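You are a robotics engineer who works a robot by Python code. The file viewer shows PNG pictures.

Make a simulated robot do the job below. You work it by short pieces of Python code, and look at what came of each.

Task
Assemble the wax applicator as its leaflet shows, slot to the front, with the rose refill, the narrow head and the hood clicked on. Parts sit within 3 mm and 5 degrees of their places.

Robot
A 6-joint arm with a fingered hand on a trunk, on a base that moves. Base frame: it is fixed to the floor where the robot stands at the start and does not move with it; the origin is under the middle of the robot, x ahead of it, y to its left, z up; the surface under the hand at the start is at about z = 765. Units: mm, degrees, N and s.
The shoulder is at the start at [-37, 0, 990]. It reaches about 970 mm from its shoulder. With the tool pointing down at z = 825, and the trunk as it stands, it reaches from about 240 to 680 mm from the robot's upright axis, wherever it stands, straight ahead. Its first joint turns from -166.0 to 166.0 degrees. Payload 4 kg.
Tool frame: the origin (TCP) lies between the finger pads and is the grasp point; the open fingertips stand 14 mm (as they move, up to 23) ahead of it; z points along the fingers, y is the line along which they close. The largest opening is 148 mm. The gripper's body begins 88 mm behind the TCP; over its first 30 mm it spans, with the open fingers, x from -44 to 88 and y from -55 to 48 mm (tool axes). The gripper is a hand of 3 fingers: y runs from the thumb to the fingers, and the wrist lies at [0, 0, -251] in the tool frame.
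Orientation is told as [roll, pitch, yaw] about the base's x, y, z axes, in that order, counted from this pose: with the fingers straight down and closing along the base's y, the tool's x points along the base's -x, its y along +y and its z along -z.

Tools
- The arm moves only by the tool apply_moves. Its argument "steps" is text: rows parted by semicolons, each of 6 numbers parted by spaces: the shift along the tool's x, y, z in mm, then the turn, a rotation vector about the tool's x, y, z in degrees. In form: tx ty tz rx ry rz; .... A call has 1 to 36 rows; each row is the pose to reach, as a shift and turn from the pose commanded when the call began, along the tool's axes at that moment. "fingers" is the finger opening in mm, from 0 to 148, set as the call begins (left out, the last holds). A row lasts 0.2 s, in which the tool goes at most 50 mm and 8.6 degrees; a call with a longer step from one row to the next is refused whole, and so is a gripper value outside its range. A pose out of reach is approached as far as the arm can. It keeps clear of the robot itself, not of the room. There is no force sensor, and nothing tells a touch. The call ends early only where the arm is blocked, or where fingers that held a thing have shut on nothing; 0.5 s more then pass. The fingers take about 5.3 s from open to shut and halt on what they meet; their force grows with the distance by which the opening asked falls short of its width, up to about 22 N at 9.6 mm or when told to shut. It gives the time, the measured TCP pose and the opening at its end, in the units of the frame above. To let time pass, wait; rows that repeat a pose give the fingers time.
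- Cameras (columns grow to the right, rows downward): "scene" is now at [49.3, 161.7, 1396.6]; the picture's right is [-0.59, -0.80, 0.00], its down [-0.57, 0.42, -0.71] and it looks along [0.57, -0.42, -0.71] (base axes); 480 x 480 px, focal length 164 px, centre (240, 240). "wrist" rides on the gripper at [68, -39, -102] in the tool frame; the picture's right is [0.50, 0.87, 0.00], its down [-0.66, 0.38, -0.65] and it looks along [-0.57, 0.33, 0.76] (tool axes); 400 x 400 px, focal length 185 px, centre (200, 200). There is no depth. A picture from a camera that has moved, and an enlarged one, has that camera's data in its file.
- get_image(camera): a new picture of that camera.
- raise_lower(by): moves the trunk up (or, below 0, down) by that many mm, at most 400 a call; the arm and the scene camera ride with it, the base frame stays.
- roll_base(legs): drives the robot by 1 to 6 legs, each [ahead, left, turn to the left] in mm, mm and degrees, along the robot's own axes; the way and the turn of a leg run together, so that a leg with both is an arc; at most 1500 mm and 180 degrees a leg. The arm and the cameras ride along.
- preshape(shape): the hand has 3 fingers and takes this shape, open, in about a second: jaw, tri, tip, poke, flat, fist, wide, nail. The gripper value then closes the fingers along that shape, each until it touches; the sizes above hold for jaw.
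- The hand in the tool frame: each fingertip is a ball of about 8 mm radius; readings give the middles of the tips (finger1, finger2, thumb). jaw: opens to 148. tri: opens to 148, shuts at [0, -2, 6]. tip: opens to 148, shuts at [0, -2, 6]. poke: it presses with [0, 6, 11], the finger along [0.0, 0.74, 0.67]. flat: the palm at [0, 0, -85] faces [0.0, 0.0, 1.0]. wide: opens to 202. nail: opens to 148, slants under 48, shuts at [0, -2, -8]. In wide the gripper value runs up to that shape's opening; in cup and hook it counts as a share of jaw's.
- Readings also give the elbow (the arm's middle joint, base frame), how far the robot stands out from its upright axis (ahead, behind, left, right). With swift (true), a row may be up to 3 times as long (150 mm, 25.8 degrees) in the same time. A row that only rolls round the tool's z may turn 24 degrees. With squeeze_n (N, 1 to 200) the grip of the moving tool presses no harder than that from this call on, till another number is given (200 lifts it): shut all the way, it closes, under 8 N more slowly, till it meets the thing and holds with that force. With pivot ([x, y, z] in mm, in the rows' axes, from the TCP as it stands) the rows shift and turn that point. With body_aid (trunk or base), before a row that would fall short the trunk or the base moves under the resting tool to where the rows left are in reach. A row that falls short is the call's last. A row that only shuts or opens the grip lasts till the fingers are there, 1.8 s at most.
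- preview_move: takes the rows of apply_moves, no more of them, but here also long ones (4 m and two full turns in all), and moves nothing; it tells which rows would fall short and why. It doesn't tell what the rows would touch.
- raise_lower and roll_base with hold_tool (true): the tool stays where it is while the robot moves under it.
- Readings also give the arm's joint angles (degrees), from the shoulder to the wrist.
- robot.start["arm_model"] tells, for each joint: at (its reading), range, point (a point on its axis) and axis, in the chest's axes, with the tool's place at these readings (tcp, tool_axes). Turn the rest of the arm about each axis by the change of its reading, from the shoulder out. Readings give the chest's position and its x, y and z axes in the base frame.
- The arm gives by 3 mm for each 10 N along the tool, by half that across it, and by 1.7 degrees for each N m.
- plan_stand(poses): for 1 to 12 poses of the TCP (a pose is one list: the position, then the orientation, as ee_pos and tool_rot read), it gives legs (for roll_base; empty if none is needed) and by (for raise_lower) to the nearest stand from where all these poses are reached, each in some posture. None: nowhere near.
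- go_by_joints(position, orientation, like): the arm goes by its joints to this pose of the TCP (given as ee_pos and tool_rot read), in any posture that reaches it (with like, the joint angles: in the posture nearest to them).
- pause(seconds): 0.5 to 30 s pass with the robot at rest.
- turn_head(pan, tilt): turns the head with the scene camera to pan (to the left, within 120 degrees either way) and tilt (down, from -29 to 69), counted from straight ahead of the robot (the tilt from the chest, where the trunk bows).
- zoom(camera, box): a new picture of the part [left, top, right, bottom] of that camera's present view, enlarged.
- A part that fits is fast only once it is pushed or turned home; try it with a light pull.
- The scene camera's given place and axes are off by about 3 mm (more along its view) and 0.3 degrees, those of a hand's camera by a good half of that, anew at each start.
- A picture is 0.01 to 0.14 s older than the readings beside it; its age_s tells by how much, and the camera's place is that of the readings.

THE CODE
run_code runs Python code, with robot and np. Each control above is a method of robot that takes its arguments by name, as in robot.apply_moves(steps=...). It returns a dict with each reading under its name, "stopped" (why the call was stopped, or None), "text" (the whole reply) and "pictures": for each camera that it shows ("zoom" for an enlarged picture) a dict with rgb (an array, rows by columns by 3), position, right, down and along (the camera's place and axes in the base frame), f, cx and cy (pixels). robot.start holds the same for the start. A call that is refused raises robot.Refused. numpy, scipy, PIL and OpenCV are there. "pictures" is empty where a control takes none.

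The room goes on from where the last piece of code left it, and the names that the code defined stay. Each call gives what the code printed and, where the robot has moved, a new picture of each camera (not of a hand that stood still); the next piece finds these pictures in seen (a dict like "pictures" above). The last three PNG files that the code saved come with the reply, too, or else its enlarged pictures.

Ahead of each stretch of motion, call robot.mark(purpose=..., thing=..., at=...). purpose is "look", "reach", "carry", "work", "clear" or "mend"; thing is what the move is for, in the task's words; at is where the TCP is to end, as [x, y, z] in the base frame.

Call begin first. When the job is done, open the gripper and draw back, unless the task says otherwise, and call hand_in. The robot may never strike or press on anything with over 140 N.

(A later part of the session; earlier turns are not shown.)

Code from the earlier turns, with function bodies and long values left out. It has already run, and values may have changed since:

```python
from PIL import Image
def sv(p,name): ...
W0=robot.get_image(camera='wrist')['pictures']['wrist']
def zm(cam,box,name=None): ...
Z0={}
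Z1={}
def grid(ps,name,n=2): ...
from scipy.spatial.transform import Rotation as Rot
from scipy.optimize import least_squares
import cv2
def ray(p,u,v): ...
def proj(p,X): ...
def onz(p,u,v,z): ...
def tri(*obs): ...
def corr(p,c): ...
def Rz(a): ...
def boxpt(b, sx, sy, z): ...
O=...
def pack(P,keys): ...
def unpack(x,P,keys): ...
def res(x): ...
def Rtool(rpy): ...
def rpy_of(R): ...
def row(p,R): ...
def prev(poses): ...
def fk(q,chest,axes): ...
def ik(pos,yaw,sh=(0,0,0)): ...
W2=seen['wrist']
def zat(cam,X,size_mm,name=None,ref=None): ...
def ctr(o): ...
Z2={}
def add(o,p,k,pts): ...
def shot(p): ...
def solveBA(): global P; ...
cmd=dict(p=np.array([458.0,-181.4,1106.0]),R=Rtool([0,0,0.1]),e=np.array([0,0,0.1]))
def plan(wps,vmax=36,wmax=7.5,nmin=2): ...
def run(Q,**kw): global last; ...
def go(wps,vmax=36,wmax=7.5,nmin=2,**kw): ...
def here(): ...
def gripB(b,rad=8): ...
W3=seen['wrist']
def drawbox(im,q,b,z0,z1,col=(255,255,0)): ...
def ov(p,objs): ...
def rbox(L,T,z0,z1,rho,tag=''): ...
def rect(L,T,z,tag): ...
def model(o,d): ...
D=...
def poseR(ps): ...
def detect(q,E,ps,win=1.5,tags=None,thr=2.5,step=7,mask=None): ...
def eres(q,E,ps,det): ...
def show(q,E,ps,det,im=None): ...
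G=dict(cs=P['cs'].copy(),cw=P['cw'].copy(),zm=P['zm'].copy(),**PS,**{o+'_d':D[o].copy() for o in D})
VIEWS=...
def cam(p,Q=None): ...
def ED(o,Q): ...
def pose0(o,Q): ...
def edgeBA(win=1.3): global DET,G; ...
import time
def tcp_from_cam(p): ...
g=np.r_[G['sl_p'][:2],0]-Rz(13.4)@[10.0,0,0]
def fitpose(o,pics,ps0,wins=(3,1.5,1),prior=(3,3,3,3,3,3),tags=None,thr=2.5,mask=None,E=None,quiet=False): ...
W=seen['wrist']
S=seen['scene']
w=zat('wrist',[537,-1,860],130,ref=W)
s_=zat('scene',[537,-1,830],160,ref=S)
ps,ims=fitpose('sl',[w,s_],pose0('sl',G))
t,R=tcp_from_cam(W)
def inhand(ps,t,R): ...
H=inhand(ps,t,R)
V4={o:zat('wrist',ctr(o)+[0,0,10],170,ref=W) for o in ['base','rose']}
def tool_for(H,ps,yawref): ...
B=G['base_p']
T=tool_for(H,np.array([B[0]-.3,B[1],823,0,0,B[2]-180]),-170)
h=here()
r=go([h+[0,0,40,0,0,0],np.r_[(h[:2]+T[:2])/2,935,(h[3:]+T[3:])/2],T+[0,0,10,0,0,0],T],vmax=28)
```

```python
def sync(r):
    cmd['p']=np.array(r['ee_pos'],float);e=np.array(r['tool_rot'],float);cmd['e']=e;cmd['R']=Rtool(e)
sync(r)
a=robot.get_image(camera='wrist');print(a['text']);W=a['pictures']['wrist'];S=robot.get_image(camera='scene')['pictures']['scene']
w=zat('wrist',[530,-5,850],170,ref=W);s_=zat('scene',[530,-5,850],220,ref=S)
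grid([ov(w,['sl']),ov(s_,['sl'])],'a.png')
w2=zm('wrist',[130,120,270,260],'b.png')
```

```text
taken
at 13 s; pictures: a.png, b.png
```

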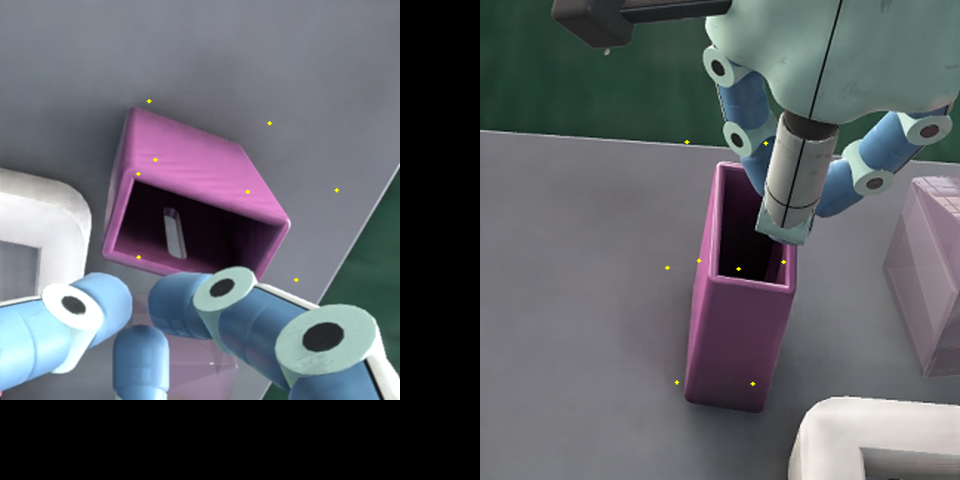

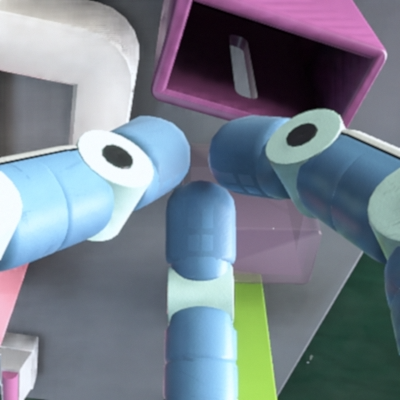

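```python
q=cam(s_);pts=[onz(q,u,v,880.2) for u,v in[(238,161),(227,282),(318,290)]];print(pts)
c=(pts[0]+pts[2])/2;d=pts[0]-pts[1];yw=np.degrees(np.arctan2(d[1],d[0]));print(c,yw)
grasp_ims=ims
ps,ims=fitpose('sl',[w,s_],np.array([c[0],c[1],780.2,0,0,yw]),prior=(3,3,1,.3,.3,3));grid(ims,'a.png')
psl=ps
print(tcp_from_cam(W)[0],rpy_of(tcp_from_cam(W)[1]))
for o in['hood','base']:
    fitpose(o,[zat('scene',ctr(o),170,ref=S),zat('wrist',ctr(o),170,ref=W)],pose0(o,G),wins=(1.5,1),prior=(3,3,.3,.1,.1,3))
wshut=w2;wshut['cam']='wrist'
t,R=tcp_from_cam(W);q=cam(wshut);im=np.ascontiguousarray(wshut['rgb']).astype(np.uint8).copy()
for f in [[7,4,6],[-7,4,6],[0,-8,6]]:
    X=t+R@f;u,v=proj(q,X)[0];cv2.circle(im,(int(u),int(v)),int(8*q['f']/((X-q['position'])@q['along'])),(255,255,0),1)
Image.fromarray(im).save('b.png')
```

```text
[array([556.87,   8.12, 880.2 ]), array([492.39,   3.28, 880.2 ]), array([498.14, -33.71, 880.2 ])]
[527.51 -12.79 880.2 ] 4.28658435106612
sl pose [525.71 -11.97 780.4   -0.02   0.1    5.29] sd [0.13 0.12 0.28 0.09 0.12 0.17]
[510.71 -26.48 929.1 ] [  0.33  -0.07 -97.22]
hood pose [ 570.21 -108.26  780.11   -0.      0.01   22.41] sd [0.22 0.14 0.24 0.1  0.1  0.34]
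base pose [ 457.78 -111.2   780.25    0.01    0.01   99.65] sd [0.14 0.14 0.21 0.1  0.1  0.27]
at 13 s; pictures: a.png, b.png
```

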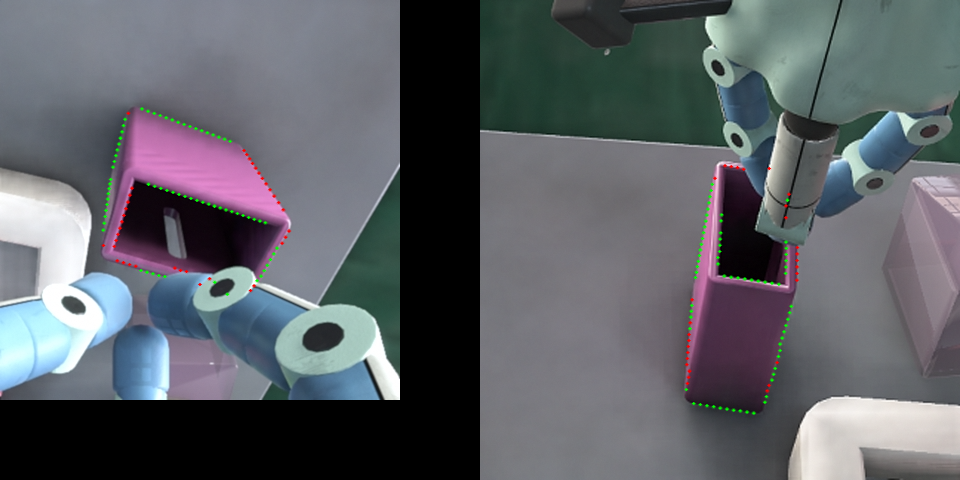

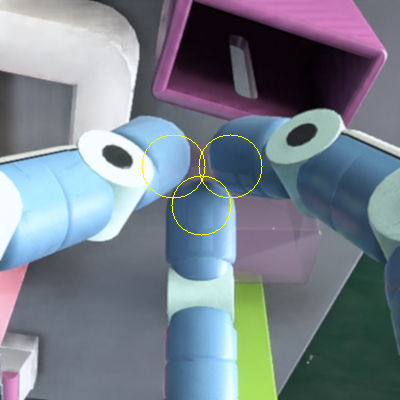

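```python
pv=robot.preview_move(steps='0 0 0 0 0 0');print(pv['text']);print(pv.keys())
print([t+R@f for f in [[7,4,6],[-7,4,6],[0,-8,6]]])
def tips(p,tp,name=None,rad=8,scale=1):
    p=dict(p);p['cam']='wrist';t,R=tcp_from_cam(p);q=corr(p,G['cw']);im=np.ascontiguousarray(p['rgb']).astype(np.uint8).copy()
    im=cv2.resize(im,None,fx=scale,fy=scale,interpolation=cv2.INTER_CUBIC)
    for f in tp:
        X=t+R@f;u,v=proj(q,X)[0]*scale;cv2.circle(im,(int(u),int(v)),int(scale*rad*q['f']/((X-q['position'])@q['along'])),(255,255,0),1)
    return im
a=tips(W3,[[37.9, 21.5, 6.2], [-36.8, 22.3, 5.8], [-0.9, -44.1, 5.4]],scale=4)[480:1080,360:1320]
Image.fromarray(a).save('a.png')
import os;print(sorted(os.listdir('.'))[-40:])
```

```text
every row is in reach
fingertips at the last pose, as now bent (base frame): [[517.0, -16.0, 923.0], [515.0, -34.0, 923.0], [499.0, -24.0, 923.0]]
dict_keys(['stopped', 'text', 'every row is in reach', 'fingertips at the last pose, as now bent (base frame)', 'pictures'])
[array([515.59, -20.04, 923.12]), array([513.84, -33.93, 923.14]), array([502.81, -25.48, 923.06])]
['.link', '.mark', '.new', '.shown', 'a.png', 'b.png', 'c.png', 'now.json', 'pics', 'printed.txt']
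at 13 s; pictures: scene, wrist, a.png
```

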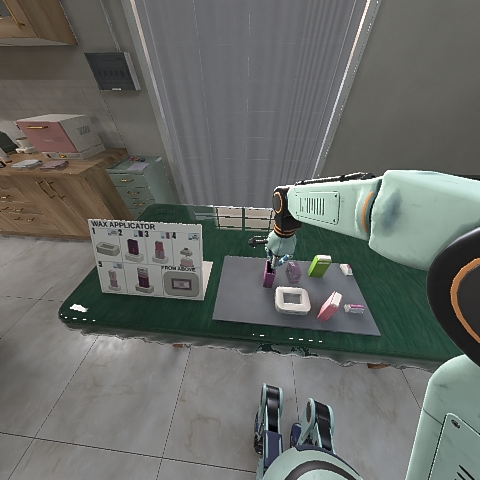

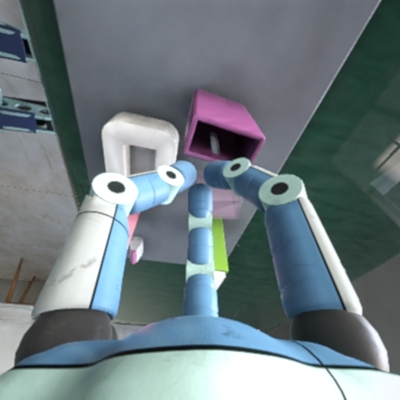

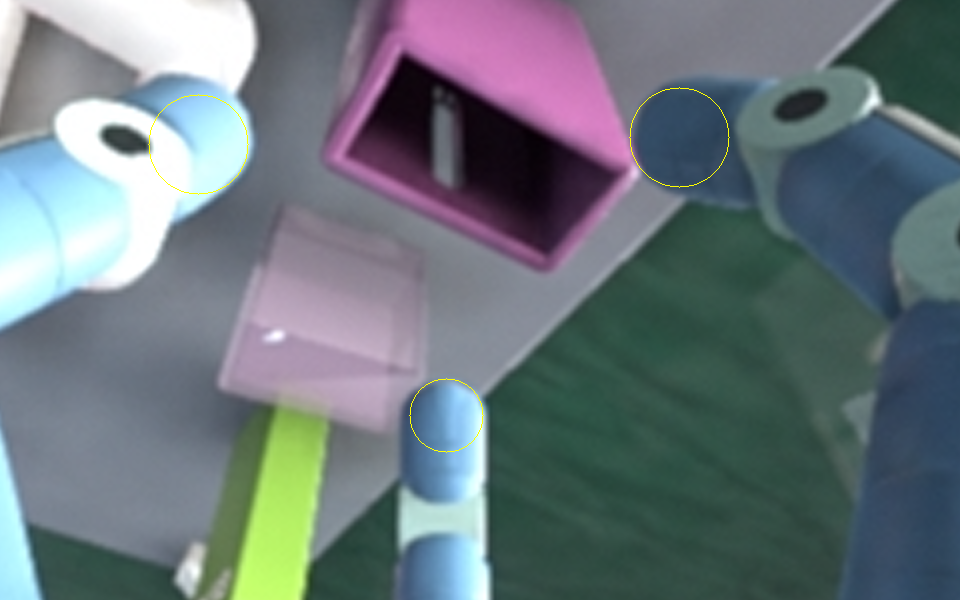

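```python
g=np.r_[psl[:2],0]+Rz(psl[5])@[0,10.5,0]
robot.mark(purpose='mend',thing='applicator sleeve with the slot',at=[float(g[0]),float(g[1]),857])
r=go([[g[0],g[1],905,0,0,psl[5]]],wmax=8.3,fingers=78,squeeze_n=200)
W=r['pictures']['wrist'] if 'wrist' in r['pictures'] else robot.get_image(camera='wrist')['pictures']['wrist']
def look(X,ws=130,ss=170):
    global W,S,t,R
    W=robot.get_image(camera='wrist')['pictures']['wrist'];S=robot.get_image(camera='scene')['pictures']['scene']
    W['cam']='wrist';S['cam']='scene'
    t,R=tcp_from_cam(W);print('tcp by camera',t,rpy_of(R))
    return zat('wrist',X,ws,ref=W),zat('scene',X,ss,ref=S)
w,s_=look([526,-12,850],150)
ps,ims=fitpose('sl',[w],psl,prior=(3,3,1,.3,.3,3));print(inhand(ps,t,R)[0])
ps,ims=fitpose('sl',[w,s_],psl,prior=(3,3,1,.3,.3,3));grid(ims,'a.png');print(inhand(ps,t,R)[0])
```

```text
rows 15 stopped None | cmd [524.74  -1.52 905.     0.     0.     5.29] | is [526.0, -3.4, 906.5] [0.2, 0.2, 5.1] | open 78.0 [[40.8, 22.5, 5.7], [-40.9, 23.1, 5.9], [0.7, -46.9, 5.7]] | q [-26.7, 20.0, 0.0, 89.2, -5.6, 60.7, -66.1] | chest [4.6, -229.7, 995.7]
tcp by camera [525.04  -1.85 907.42] [0.19 0.17 5.06]
sl pose [526.61 -13.08 782.1   -0.27  -0.45   4.79] sd [0.31 0.14 0.34 0.09 0.19 0.21]
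[ -0.96 -11.74 125.28]
sl pose [525.74 -11.52 780.5    0.3    0.11   5.21] sd [0.18 0.11 0.24 0.08 0.1  0.15]
[ -0.23 -10.12 126.89]
at 17 s; pictures: scene, wrist, a.png
```

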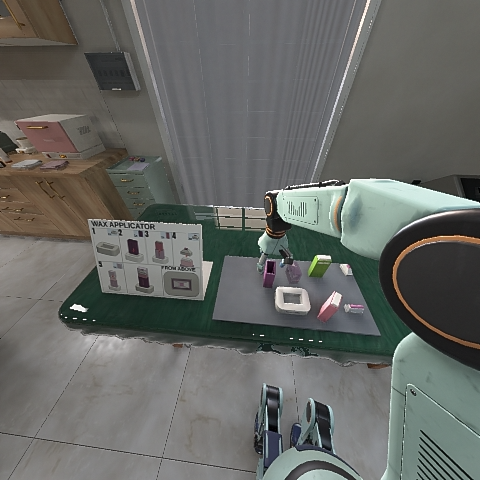

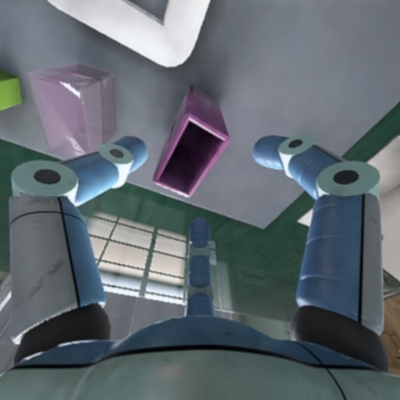

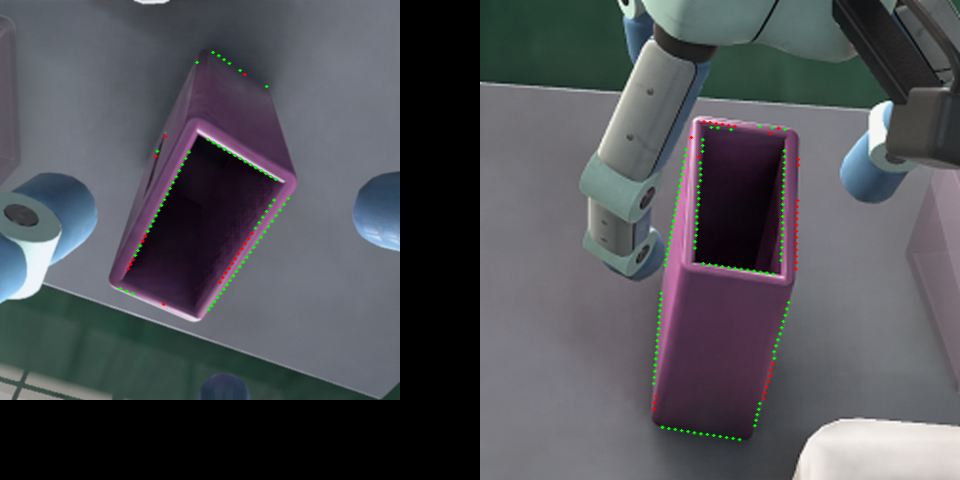

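```python
r=go([here()+[0.3,0,-50,-.2,-.1,0.1]],vmax=25)
r=run([here()]*3,fingers=0)
w,s_=look([526,-12,850],130)
ps,ims=fitpose('sl',[w],psl);print(inhand(ps,t,R)[0])
ps,ims=fitpose('sl',[w,s_],psl);grid(ims+[tips(w,r['fingertips'])],'a.png',3);print(inhand(ps,t,R)[0])
```

```text
rows 4 stopped None | cmd [525.04  -1.52 855.    -0.2   -0.1    5.39] | is [523.4, -1.6, 855.1] [-0.3, 0.1, 5.0] | open 78.0 [[40.8, 22.5, 5.7], [-40.9, 23.1, 5.9], [0.7, -46.9, 5.7]] | q [-26.5, 23.4, 0.0, 92.4, -6.6, 54.2, -65.1] | chest [4.6, -229.6, 995.7]
rows 3 stopped None | cmd [525.04  -1.52 855.    -0.2   -0.1    5.39] | is [523.5, -1.3, 854.8] [-0.2, 0.1, 5.0] | open 42.6 [[6.2, 11.9, 1.4], [-8.9, 12.0, 0.1], [0.3, -35.3, 5.3]] | q [-26.5, 23.4, 0.0, 92.4, -6.6, 54.1, -65.1] | chest [4.6, -229.6, 995.7]
tcp by camera [524.99  -1.67 855.33] [-0.22  0.02  5.04]
sl pose [528.13 -10.02 781.09   2.95  -0.1    4.84] sd [0.25 0.18 0.24 0.14 0.17 0.26]
[-2.42 -8.32 74.27]
sl pose [527.91 -10.66 779.43   0.13   0.38   3.18] sd [0.24 0.12 0.22 0.09 0.16 0.22]
[-2.15 -8.93 75.93]
at 21 s; pictures: scene, wrist, a.png
```

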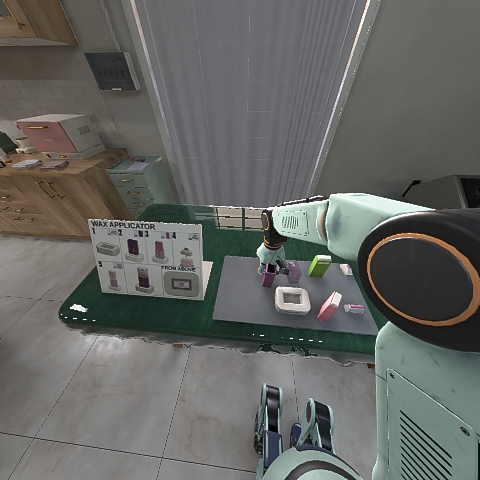

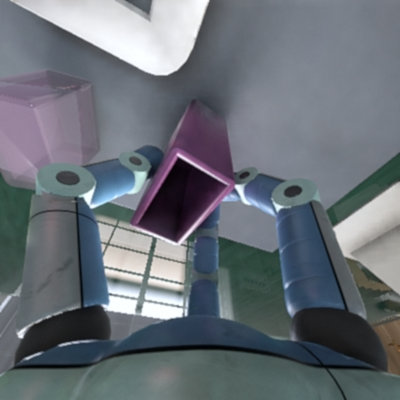

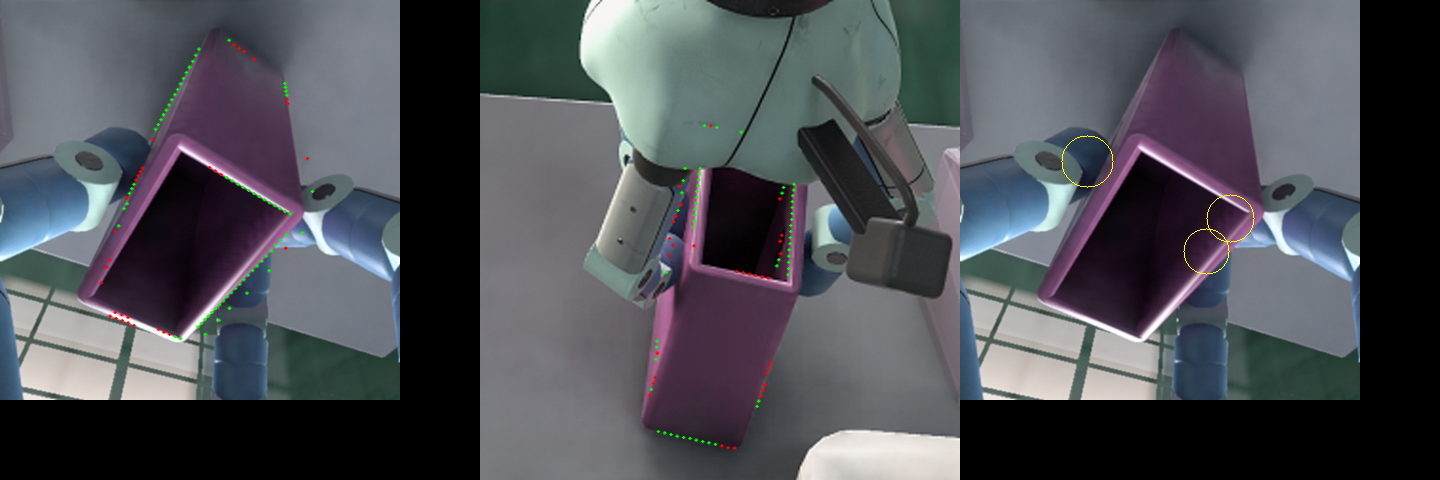

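```python
def pnp(o,obs,ps0,dims=None):
    d=dims if dims is not None else G[o+'_d']
    def res(x):
        r=[]
        for p,sx,sy,tz,u,v in obs:
            q=cam(p);X=x[:3]+poseR(x)@[sx*d[0]/2,sy*d[1]/2,tz*d[2]]
            r+=list((proj(q,X)[0]-[u,v])*((X-q['position'])@q['along'])/q['f'])
        return np.r_[r,(x-ps0)*.01]
    s=least_squares(res,ps0,loss='soft_l1');print('pnp',s.x,np.round(s.fun[:-6],1));return s.x
ps=pnp('sl',[(w,-1,-1,1,176,131),(w,-1,1,1,307,212),(w,1,1,1,180,346),(w,1,-1,1,75,300),(w,-1,-1,0,212,25),(w,-1,1,0,285,70),(s_,-1,1,0,160,428),(s_,-1,-1,0,261,451),(s_,-1,1,1,205,272),(s_,-1,-1,1,318,294)],psl)
ps1,ims=fitpose('sl',[w],ps,wins=(1.5,1));print(inhand(ps1,t,R)[0])
ps,ims=fitpose('sl',[w,s_],ps,wins=(1.5,1));grid(ims,'a.png');print(inhand(ps,t,R)[0])
```

```text
pnp [527.28 -10.3  779.76   2.78   0.94   2.05] [ 0.   0.4  0.6  0.4  0.3 -0.7  0.2 -0.1  0.9  0.3  0.   3.2  1.5  0.4  0.5  0.2  1.1 -0.2  0.1  0.4]
sl pose [528.36 -10.66 780.95   2.93  -0.2    2.28] sd [0.2  0.14 0.22 0.1  0.13 0.22]
[-2.6  -8.97 74.41]
sl pose [528.35 -10.44 780.14   2.74   0.54   1.72] sd [0.19 0.11 0.18 0.09 0.14 0.16]
[-2.61 -8.75 75.22]
at 21 s; pictures: a.png
```

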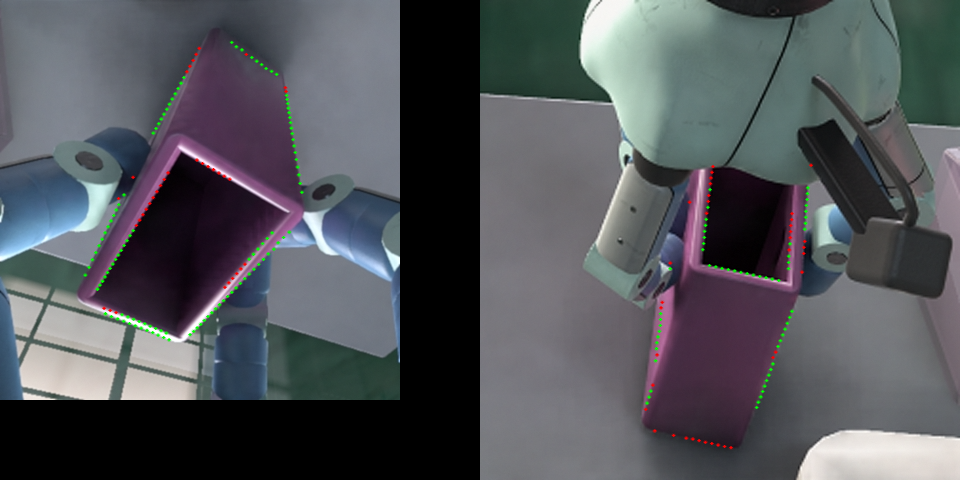

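```python
H=inhand(ps1,t,R)
def pose_from(H,t,R):
    M=R@H[1];p=t+R@H[0]
    e=Rot.from_matrix(M).as_euler('zxy',degrees=True)
    return np.r_[p,e[1],e[2],e[0]]
robot.mark(purpose='carry',thing='applicator sleeve with the slot',at=[467,-109,865])
r=go([here()+[0,0,10,0,0,0]],nmin=3)
w,s_=look([526,-12,860],130)
ps1,ims1=fitpose('sl',[w],pose_from(H,t,R));print(inhand(ps1,t,R)[0])
ps,ims=fitpose('sl',[w,s_],ps1);grid(ims1+ims,'a.png',3);print(inhand(ps,t,R)[0])
```

```text
rows 3 stopped None | cmd [525.04  -1.52 865.    -0.2   -0.1    5.39] | is [524.3, -2.0, 866.3] [-0.2, 0.1, 5.0] | open 42.9 [[7.2, 9.9, 0.7], [-10.6, 9.9, 1.0], [-0.8, -37.0, 6.3]] | q [-26.7, 22.7, 0.0, 91.8, -6.5, 55.5, -65.1] | chest [4.7, -229.6, 995.7]
tcp by camera [525.24  -1.91 865.96] [-0.25 -0.02  4.95]
sl pose [530.23 -10.38 789.84   3.74  -0.22   2.02] sd [0.4  0.26 0.25 0.15 0.21 0.3 ]
[-4.21 -8.54 76.16]
sl pose [529.51 -10.81 789.41   3.24   0.82   2.21] sd [0.25 0.1  0.17 0.09 0.18 0.17]
[-3.45 -8.91 76.59]
at 22 s; pictures: scene, wrist, a.png
```

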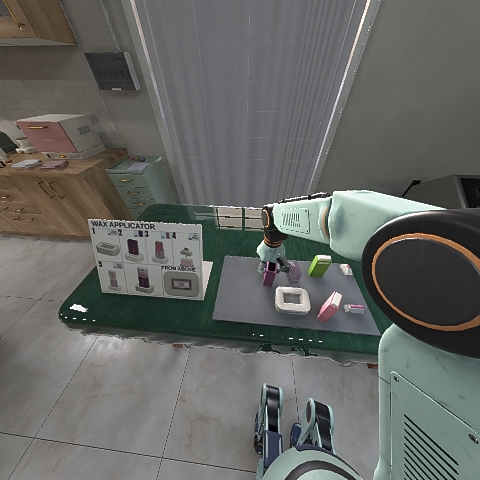

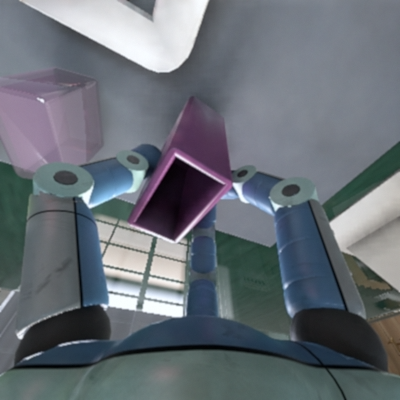

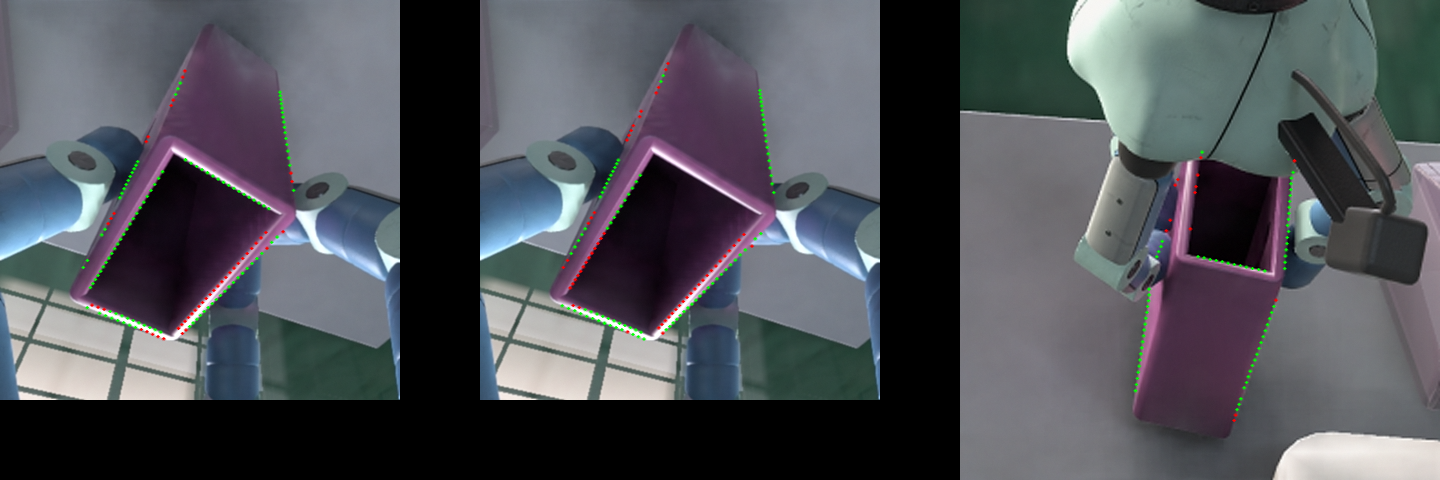

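```python
H=inhand((ps+ps1)/2,t,R)
T=tool_for(H,np.array([457.5,-110.8,826,0,0,-80.5]),-80);print(T)
h=here()
r=go([h+[0,0,32,0,0,0],np.r_[(h[:2]+T[:2])/2,918,(h[3:]+T[3:])/2],T+[0,0,5,0,0,0],T],vmax=28)
w,s_=look([457,-111,870],150,220)
ps1,ims1=fitpose('sl',[w],pose_from(H,t,R),wins=(5,3,1.5,1));print(inhand(ps1,t,R)[0])
ps,ims=fitpose('sl',[w,s_],ps1);grid(ims1+ims,'a.png',3);print(inhand(ps,t,R)[0])
```

```text
[ 470.06 -104.1   901.64   -3.75   -0.02  -77.65]
rows 15 stopped None | cmd [ 470.06 -104.1   901.64   -3.75   -0.02  -77.65] | is [469.0, -105.4, 901.5] [-3.9, 0.1, -77.8] | open 43.4 [[7.2, 9.9, 0.7], [-10.6, 9.9, 1.0], [-0.1, -36.6, 4.7]] | q [-17.2, 9.7, 0.0, 105.6, -3.6, 57.5, 6.7] | chest [4.7, -229.6, 995.7]
tcp by camera [ 468.53 -105.79  901.57] [ -3.78   0.06 -77.76]
sl pose [ 451.97 -108.72  827.7     1.2     1.9   -81.19] sd [0.16 0.19 0.23 0.12 0.11 0.23]
[  0.57 -11.89  74.82]
sl pose [ 452.78 -108.78  827.75    1.17    1.44  -81.57] sd [0.19 0.14 0.2  0.11 0.12 0.22]
[  0.34 -11.12  74.71]
at 25 s; pictures: scene, wrist, a.png
```

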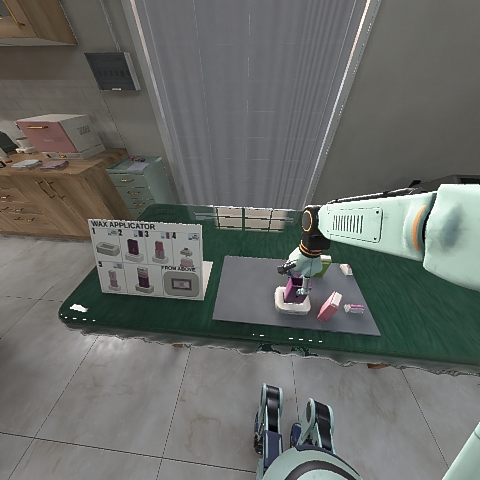

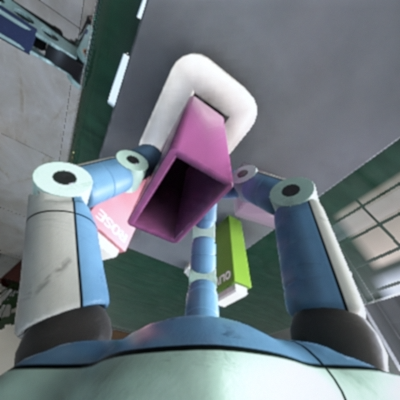

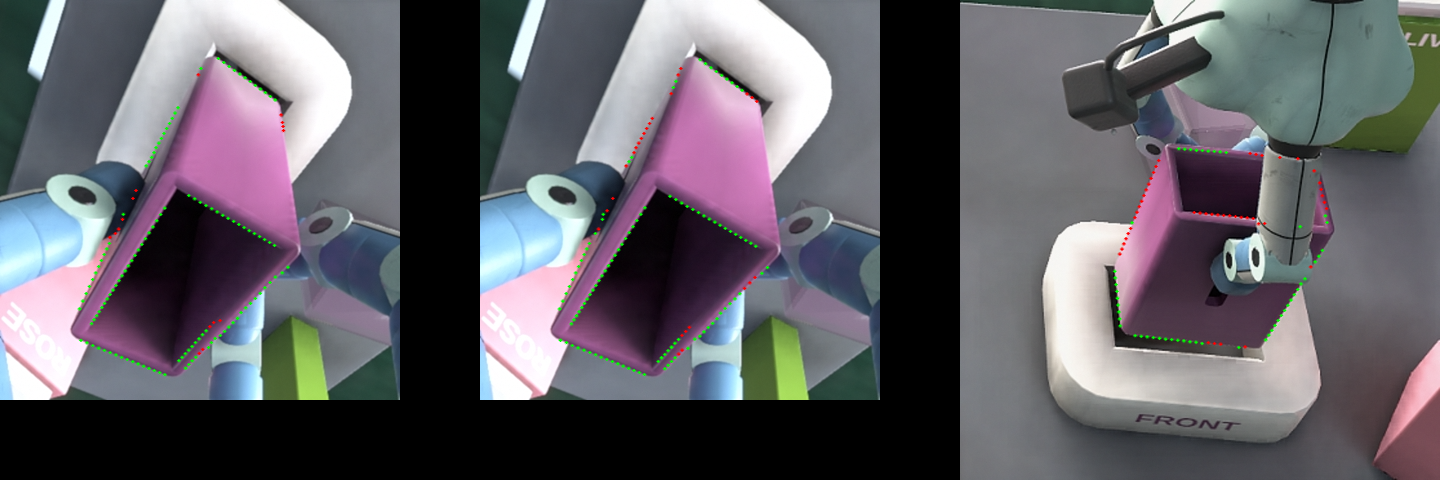

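```python
wb=zat('wrist',[457,-95,822],100,ref=W);sb=zat('scene',[457,-111,860],140,ref=S);wt=zat('wrist',[457,-111,915],100,ref=W)
def up(p,k=2): return cv2.resize(np.asarray(p['rgb'] if isinstance(p,dict) else p).astype(np.uint8),None,fx=k,fy=k,interpolation=cv2.INTER_CUBIC)
Image.fromarray(up(wb)).save('a.png');Image.fromarray(up(sb)).save('b.png');Image.fromarray(up(wt)).save('c.png')
```

```text
at 25 s; pictures: a.png, b.png, c.png
```

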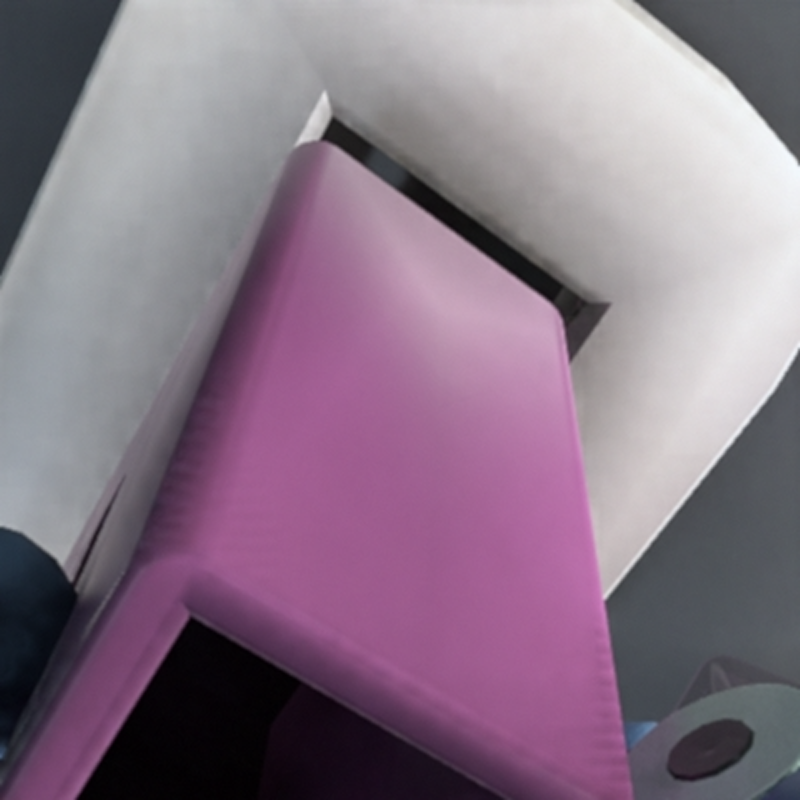

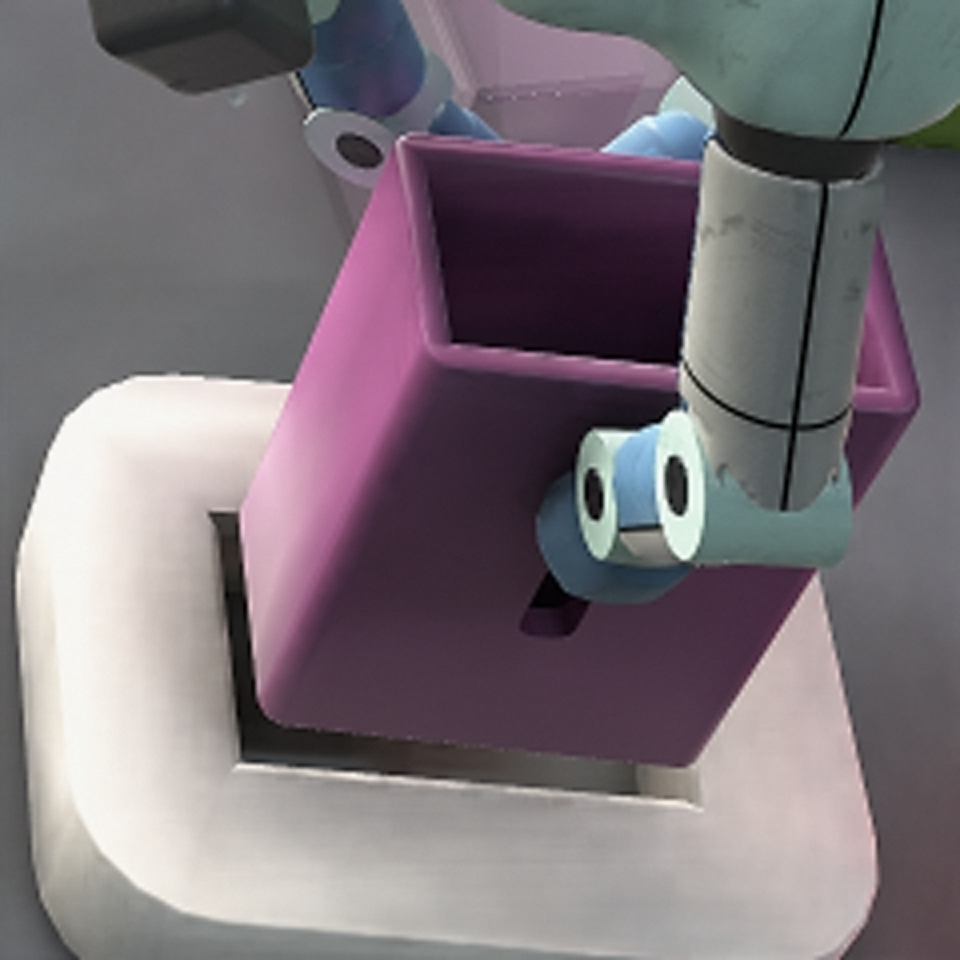

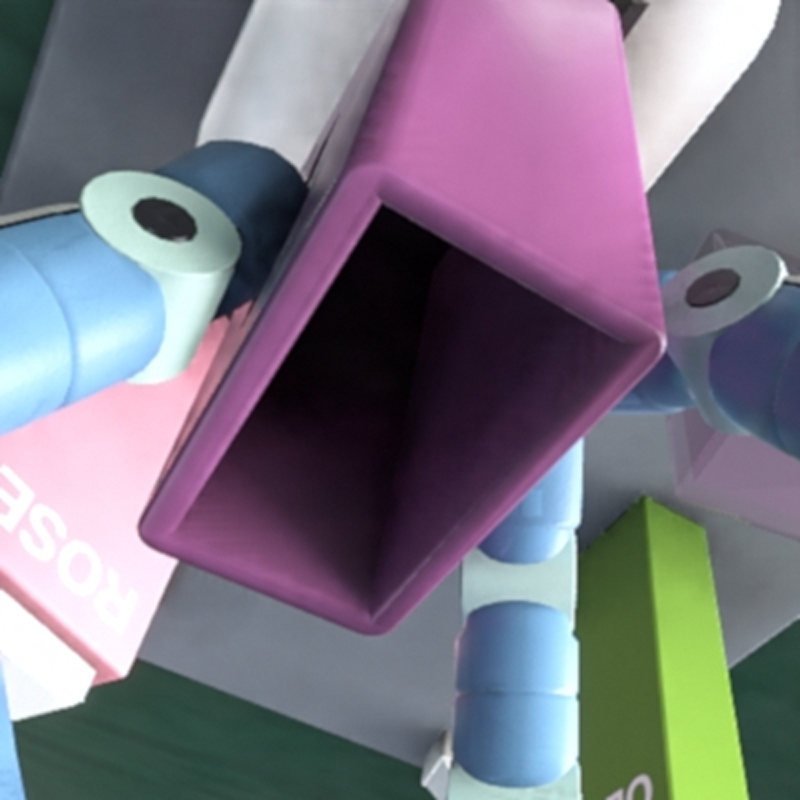

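```python
def rbox2(L,T,z0,z1,rv,rh):
    return [e for e in rbox(L,T,z0,z1,rv) if e[5]=='v']+[e for e in rbox(L,T,z0,z1,rh) if e[5]!='v']
def model(o,d):
    if o=='base': return rect(d[0],d[1],d[2],'r')
    if o=='sl': return rbox2(d[0],d[1],0,d[2],2.5,1.5)+rect(d[4],d[5],d[2]-.3,'r')
    if o in('rose','ol'): return rbox(d[0],d[1],0,d[2],1.2)+rect(d[4],d[5],d[6],'r')
    if o=='hood': return rbox2(d[0],d[1],0,d[2],2.5,1.5)
    if o=='head': return [e for e in rbox(d[0],d[1],0,d[2],1.2) if e[5]!='t']
def pose0(o,Q,pk=None):
    if pk: return Q[pk]
    v=Q[o+'_p'];return np.array([v[0],v[1],Q['zm'][0],0,0,v[2]])
VIEWS=[(o,p,None) for o,p in VIEWS if o not in('base','hood','head')]
PTS=[(o,sx,sy,tz,p,u,v,None) for o,sx,sy,tz,p,k,u,v in O if o=='base']
def edgeBA(win=1.3,verbose=True):
    global G,DET
    DET=[detect(cam(p),ED(o,G),pose0(o,G,pk),win,thr=1.5 if o=='hood' else 2.5) for o,p,pk in VIEWS]
    sh=sorted({shot(v[1]) for v in VIEWS}|{shot(v[4]) for v in PTS})
    for s_ in sh: G.setdefault(s_,np.zeros(6))
    objs={v[0] for v in VIEWS}|{v[0] for v in PTS}
    keys=['cs','cw','zm']+sorted({v[-1] or v[0]+'_p' for v in VIEWS+PTS})+[o+'_d' for o in D if o in objs]+sh
    from functools import lru_cache
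    Ec={};Cc={};Rc={}
    def getE(o,Q):
        k=(o,Q[('rose' if o=='ol' else o)+'_d'].tobytes())
        if k not in Ec: Ec[k]=ED(o,Q)
        return k,Ec[k]
    def getC(p,Q):
        k=(id(p),(Q['cs' if p['cam']=='scene' else 'cw']+Q[p['_s']]).tobytes())
        if k not in Cc: Cc[k]=cam(p,Q)
        return k,Cc[k]
    for v in VIEWS: v[1]['_s']=shot(v[1])
    for v in PTS: v[4]['_s']=shot(v[4])
    def res(x):
        Q=unpack(x,G,keys);r=[]
        for (o,p,pk),d in zip(VIEWS,DET):
            k1,E=getE(o,Q);k2,q=getC(p,Q);ps=pose0(o,Q,pk);k=(k1,k2,ps.tobytes())
            if k not in Rc: Rc[k]=eres(q,E,ps,d)/.25
            r.append(Rc[k])
        r=np.concatenate(r);r=np.sign(r)*np.sqrt(np.log1p(r*r))*0.4;r2=[]
        for i,(o,sx,sy,tz,p,u,v,pk) in enumerate(PTS):
            k2,q=getC(p,Q);d=Q[o+'_d'];ps=pose0(o,Q,pk);k=(i,k2,d.tobytes(),ps.tobytes())
            if k not in Rc:
                X=ps[:3]+poseR(ps)@[sx*d[0]/2,sy*d[1]/2,tz*d[2]]
                Rc[k]=(proj(q,X)[0]-[u,v])*((X-q['position'])@q['along'])/q['f']/.35
            r2.append(Rc[k])
        r2=np.concatenate(r2);r2=np.sign(r2)*2*np.sqrt(np.log1p(r2*r2/4))
        return np.concatenate([r,r2,Q['cs']/[3,3,5,.3,.3,.3],Q['cw']/[1.7,1.7,3,.17,.17,.17]]+[Q[s_]/[.5,.5,.5,.06,.06,.06] for s_ in sh]+[(Q[o+'_d']-D[o])/1.5 for o in D if o in objs])
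    s=least_squares(res,pack(G,keys),max_nfev=20);G=unpack(s.x,G,keys)
    sd=unpack(np.sqrt(np.diag(np.linalg.pinv(s.jac.T@s.jac))),G,keys)
    if verbose:
        for k in keys:
            if isinstance(k,str): print(k,G[k],sd[k])
def showlast(n,name='a.png',c=3):
    grid([show(cam(p),ED(o,G),pose0(o,G,pk),d) for (o,p,pk),d in list(zip(VIEWS,DET))[-n:]],name,c)
G['sl_d']=np.array([64,36,100,2,56,28.]);D['sl']=G['sl_d'].copy()
G['h1']=ps.copy()
VIEWS+=[('ol',zat('wrist',ctr('ol'),150,ref=W),None),('rose',zat('scene',ctr('rose'),150,ref=S),None)]
VIEWS+=[('sl',p,'h1') for p in(wb,wt,sb)]
PTS+=[('base',1,1,1,wb,163,45,None),('base',1,-1,1,wb,306,151,None),('base',1,-1,1,sb,103,255,None),('base',1,1,1,sb,116,385,None),('base',-1,1,1,sb,353,406,None)]
t0=time.time();edgeBA(2,False);edgeBA(1.2);print(time.time()-t0);showlast(5)
print(G[shot(W)],G[shot(S)])
```

```text
cs [-1.88 -3.64  3.75  0.06 -0.14  0.17] [0.79 1.43 1.53 0.06 0.07 0.07]
cw [-0.36  0.42  1.78 -0.09  0.05  0.06] [0.5  1.23 1.46 0.06 0.07 0.08]
zm [778.72] [1.97]
base_p [ 456.42 -110.     99.48] [0.47 0.44 0.14]
h1 [ 452.91 -109.25  826.56    1.35    1.91  -80.72] [0.5  0.45 1.95 0.12 0.11 0.24]
ol_p [ 610.66 -205.91   99.71] [0.6  0.57 0.23]
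rose_p [ 441.7  -228.25  -23.07] [0.52 0.51 0.17]
sl_p [536.75  -1.05  13.45] [0.49 0.47 0.16]
base_d [69.51 41.6  34.13] [0.2  0.17 0.29]
sl_d [ 64.34  36.29 100.95   2.    56.61  28.07] [0.18 0.12 0.26 1.5  0.22 0.13]
rose_d [ 54.59  27.11 114.28   1.    43.26  15.19 123.5 ] [0.15 0.11 0.33 1.5  0.21 0.1  0.26]
9.804269313812256
[ 0.3   0.66 -0.2  -0.01  0.03 -0.01] [-0.18 -0.01 -0.02  0.   -0.    0.  ]
at 25 s; pictures: a.png
```

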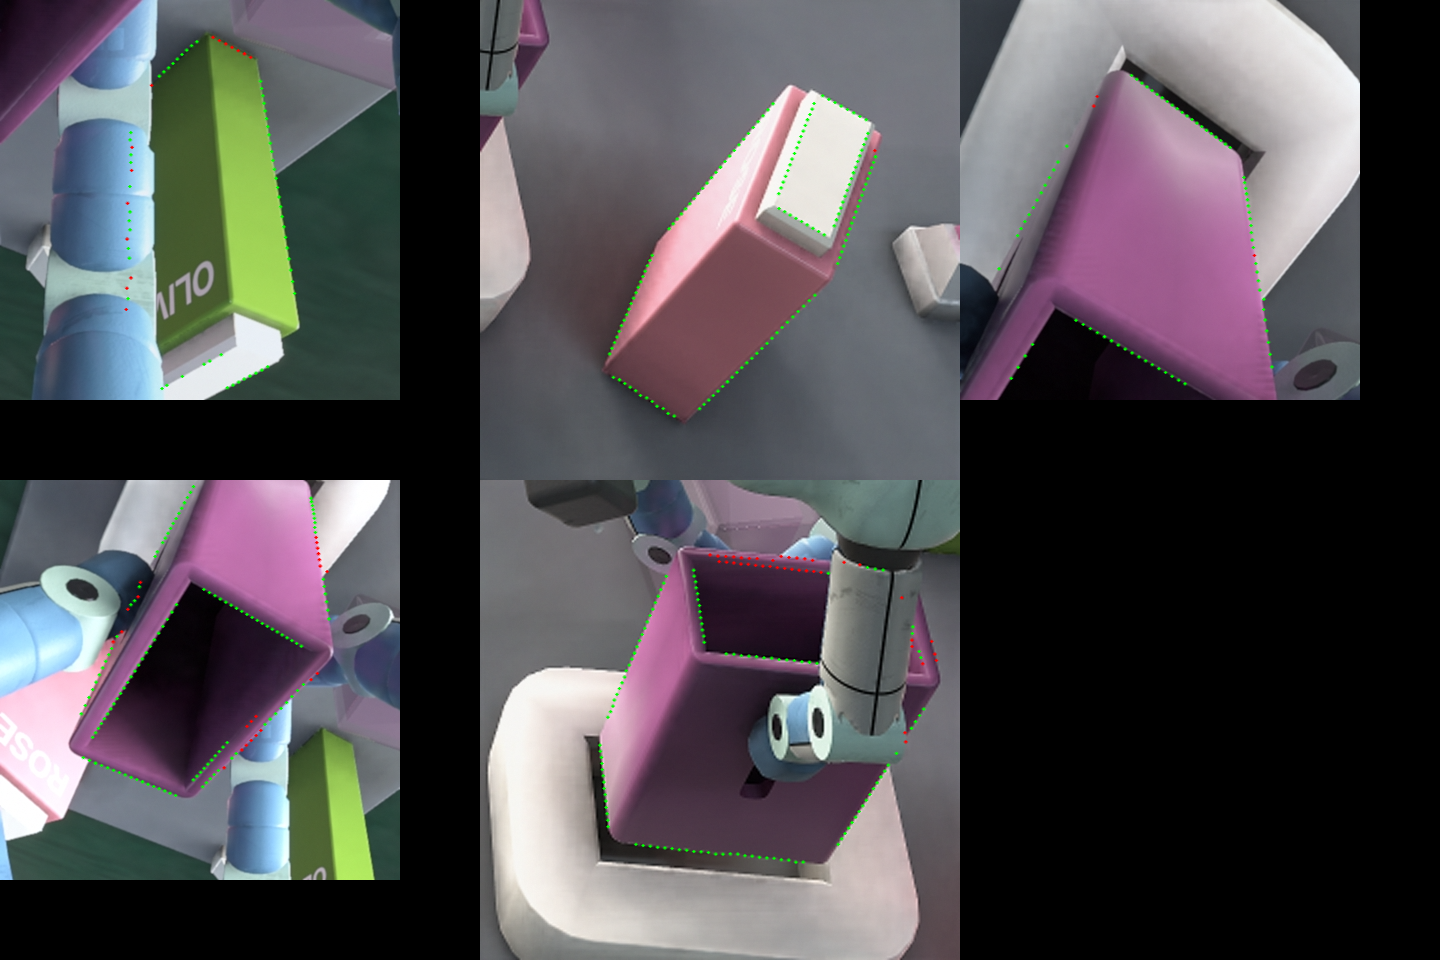

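```python
X,e=tri((cam(Z2['base']),333,217),(cam(Z1['b2']),291,198),(cam(Z0['base']),272,166));print('floor corner',Rz(-99.5)@(X-np.r_[G['base_p'][:2],G['zm']]),e)
def corrected(ps,target):
    dR=poseR(target)@poseR(ps).T
    p=target[:3]+dR@(cmd['p']-ps[:3]);e=rpy_of(dR@cmd['R']);e[2]=(e[2]-cmd['e'][2]+180)%360-180+cmd['e'][2]
    return np.r_[p,e]
tg=np.array([456.4,-110,816,0,0,-80.5]);T=corrected(G['h1'],tg);print(T)
r=go([T],nmin=4)
wb,sb=look([457,-105,835],110,150);wt=zat('wrist',[457,-111,905],100,ref=W);sb=zat('scene',[457,-111,855],140,ref=S)
ps,ims=fitpose('sl',[wb,wt,sb],tg);grid(ims,'a.png',3)
def ovbase(p):
    im=np.ascontiguousarray(p['rgb']).astype(np.uint8).copy();z=G['zm'][0]+G['base_d'][2]
    drawbox(im,cam(p),np.r_[G['base_p'],G['base_d']],z,z,(255,0,0));return im
grid([up(ovbase(wb)),up(ovbase(sb))],'b.png')
```

```text
floor corner [-33.87 -20.18  11.86] [0.71 0.46 0.47]
[ 471.01 -103.02  891.47   -2.17   -1.74  -77.43]
rows 4 stopped None | cmd [ 471.01 -103.02  891.47   -2.17   -1.74  -77.43] | is [468.9, -103.7, 891.1] [-2.2, -1.7, -77.3] | open 43.4 [[7.2, 9.9, 0.7], [-10.6, 9.9, 1.0], [-0.1, -36.6, 4.7]] | q [-18.3, 9.8, 0.0, 107.4, -6.2, 54.3, 9.1] | chest [4.7, -229.6, 995.7]
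tcp by camera [ 470.24 -103.83  890.88] [ -2.2   -1.66 -77.34]
sl pose [ 456.61 -109.72  814.85   -0.31    0.04  -80.59] sd [0.09 0.11 0.15 0.08 0.06 0.15]
at 26 s; pictures: scene, wrist, a.png, b.png
```

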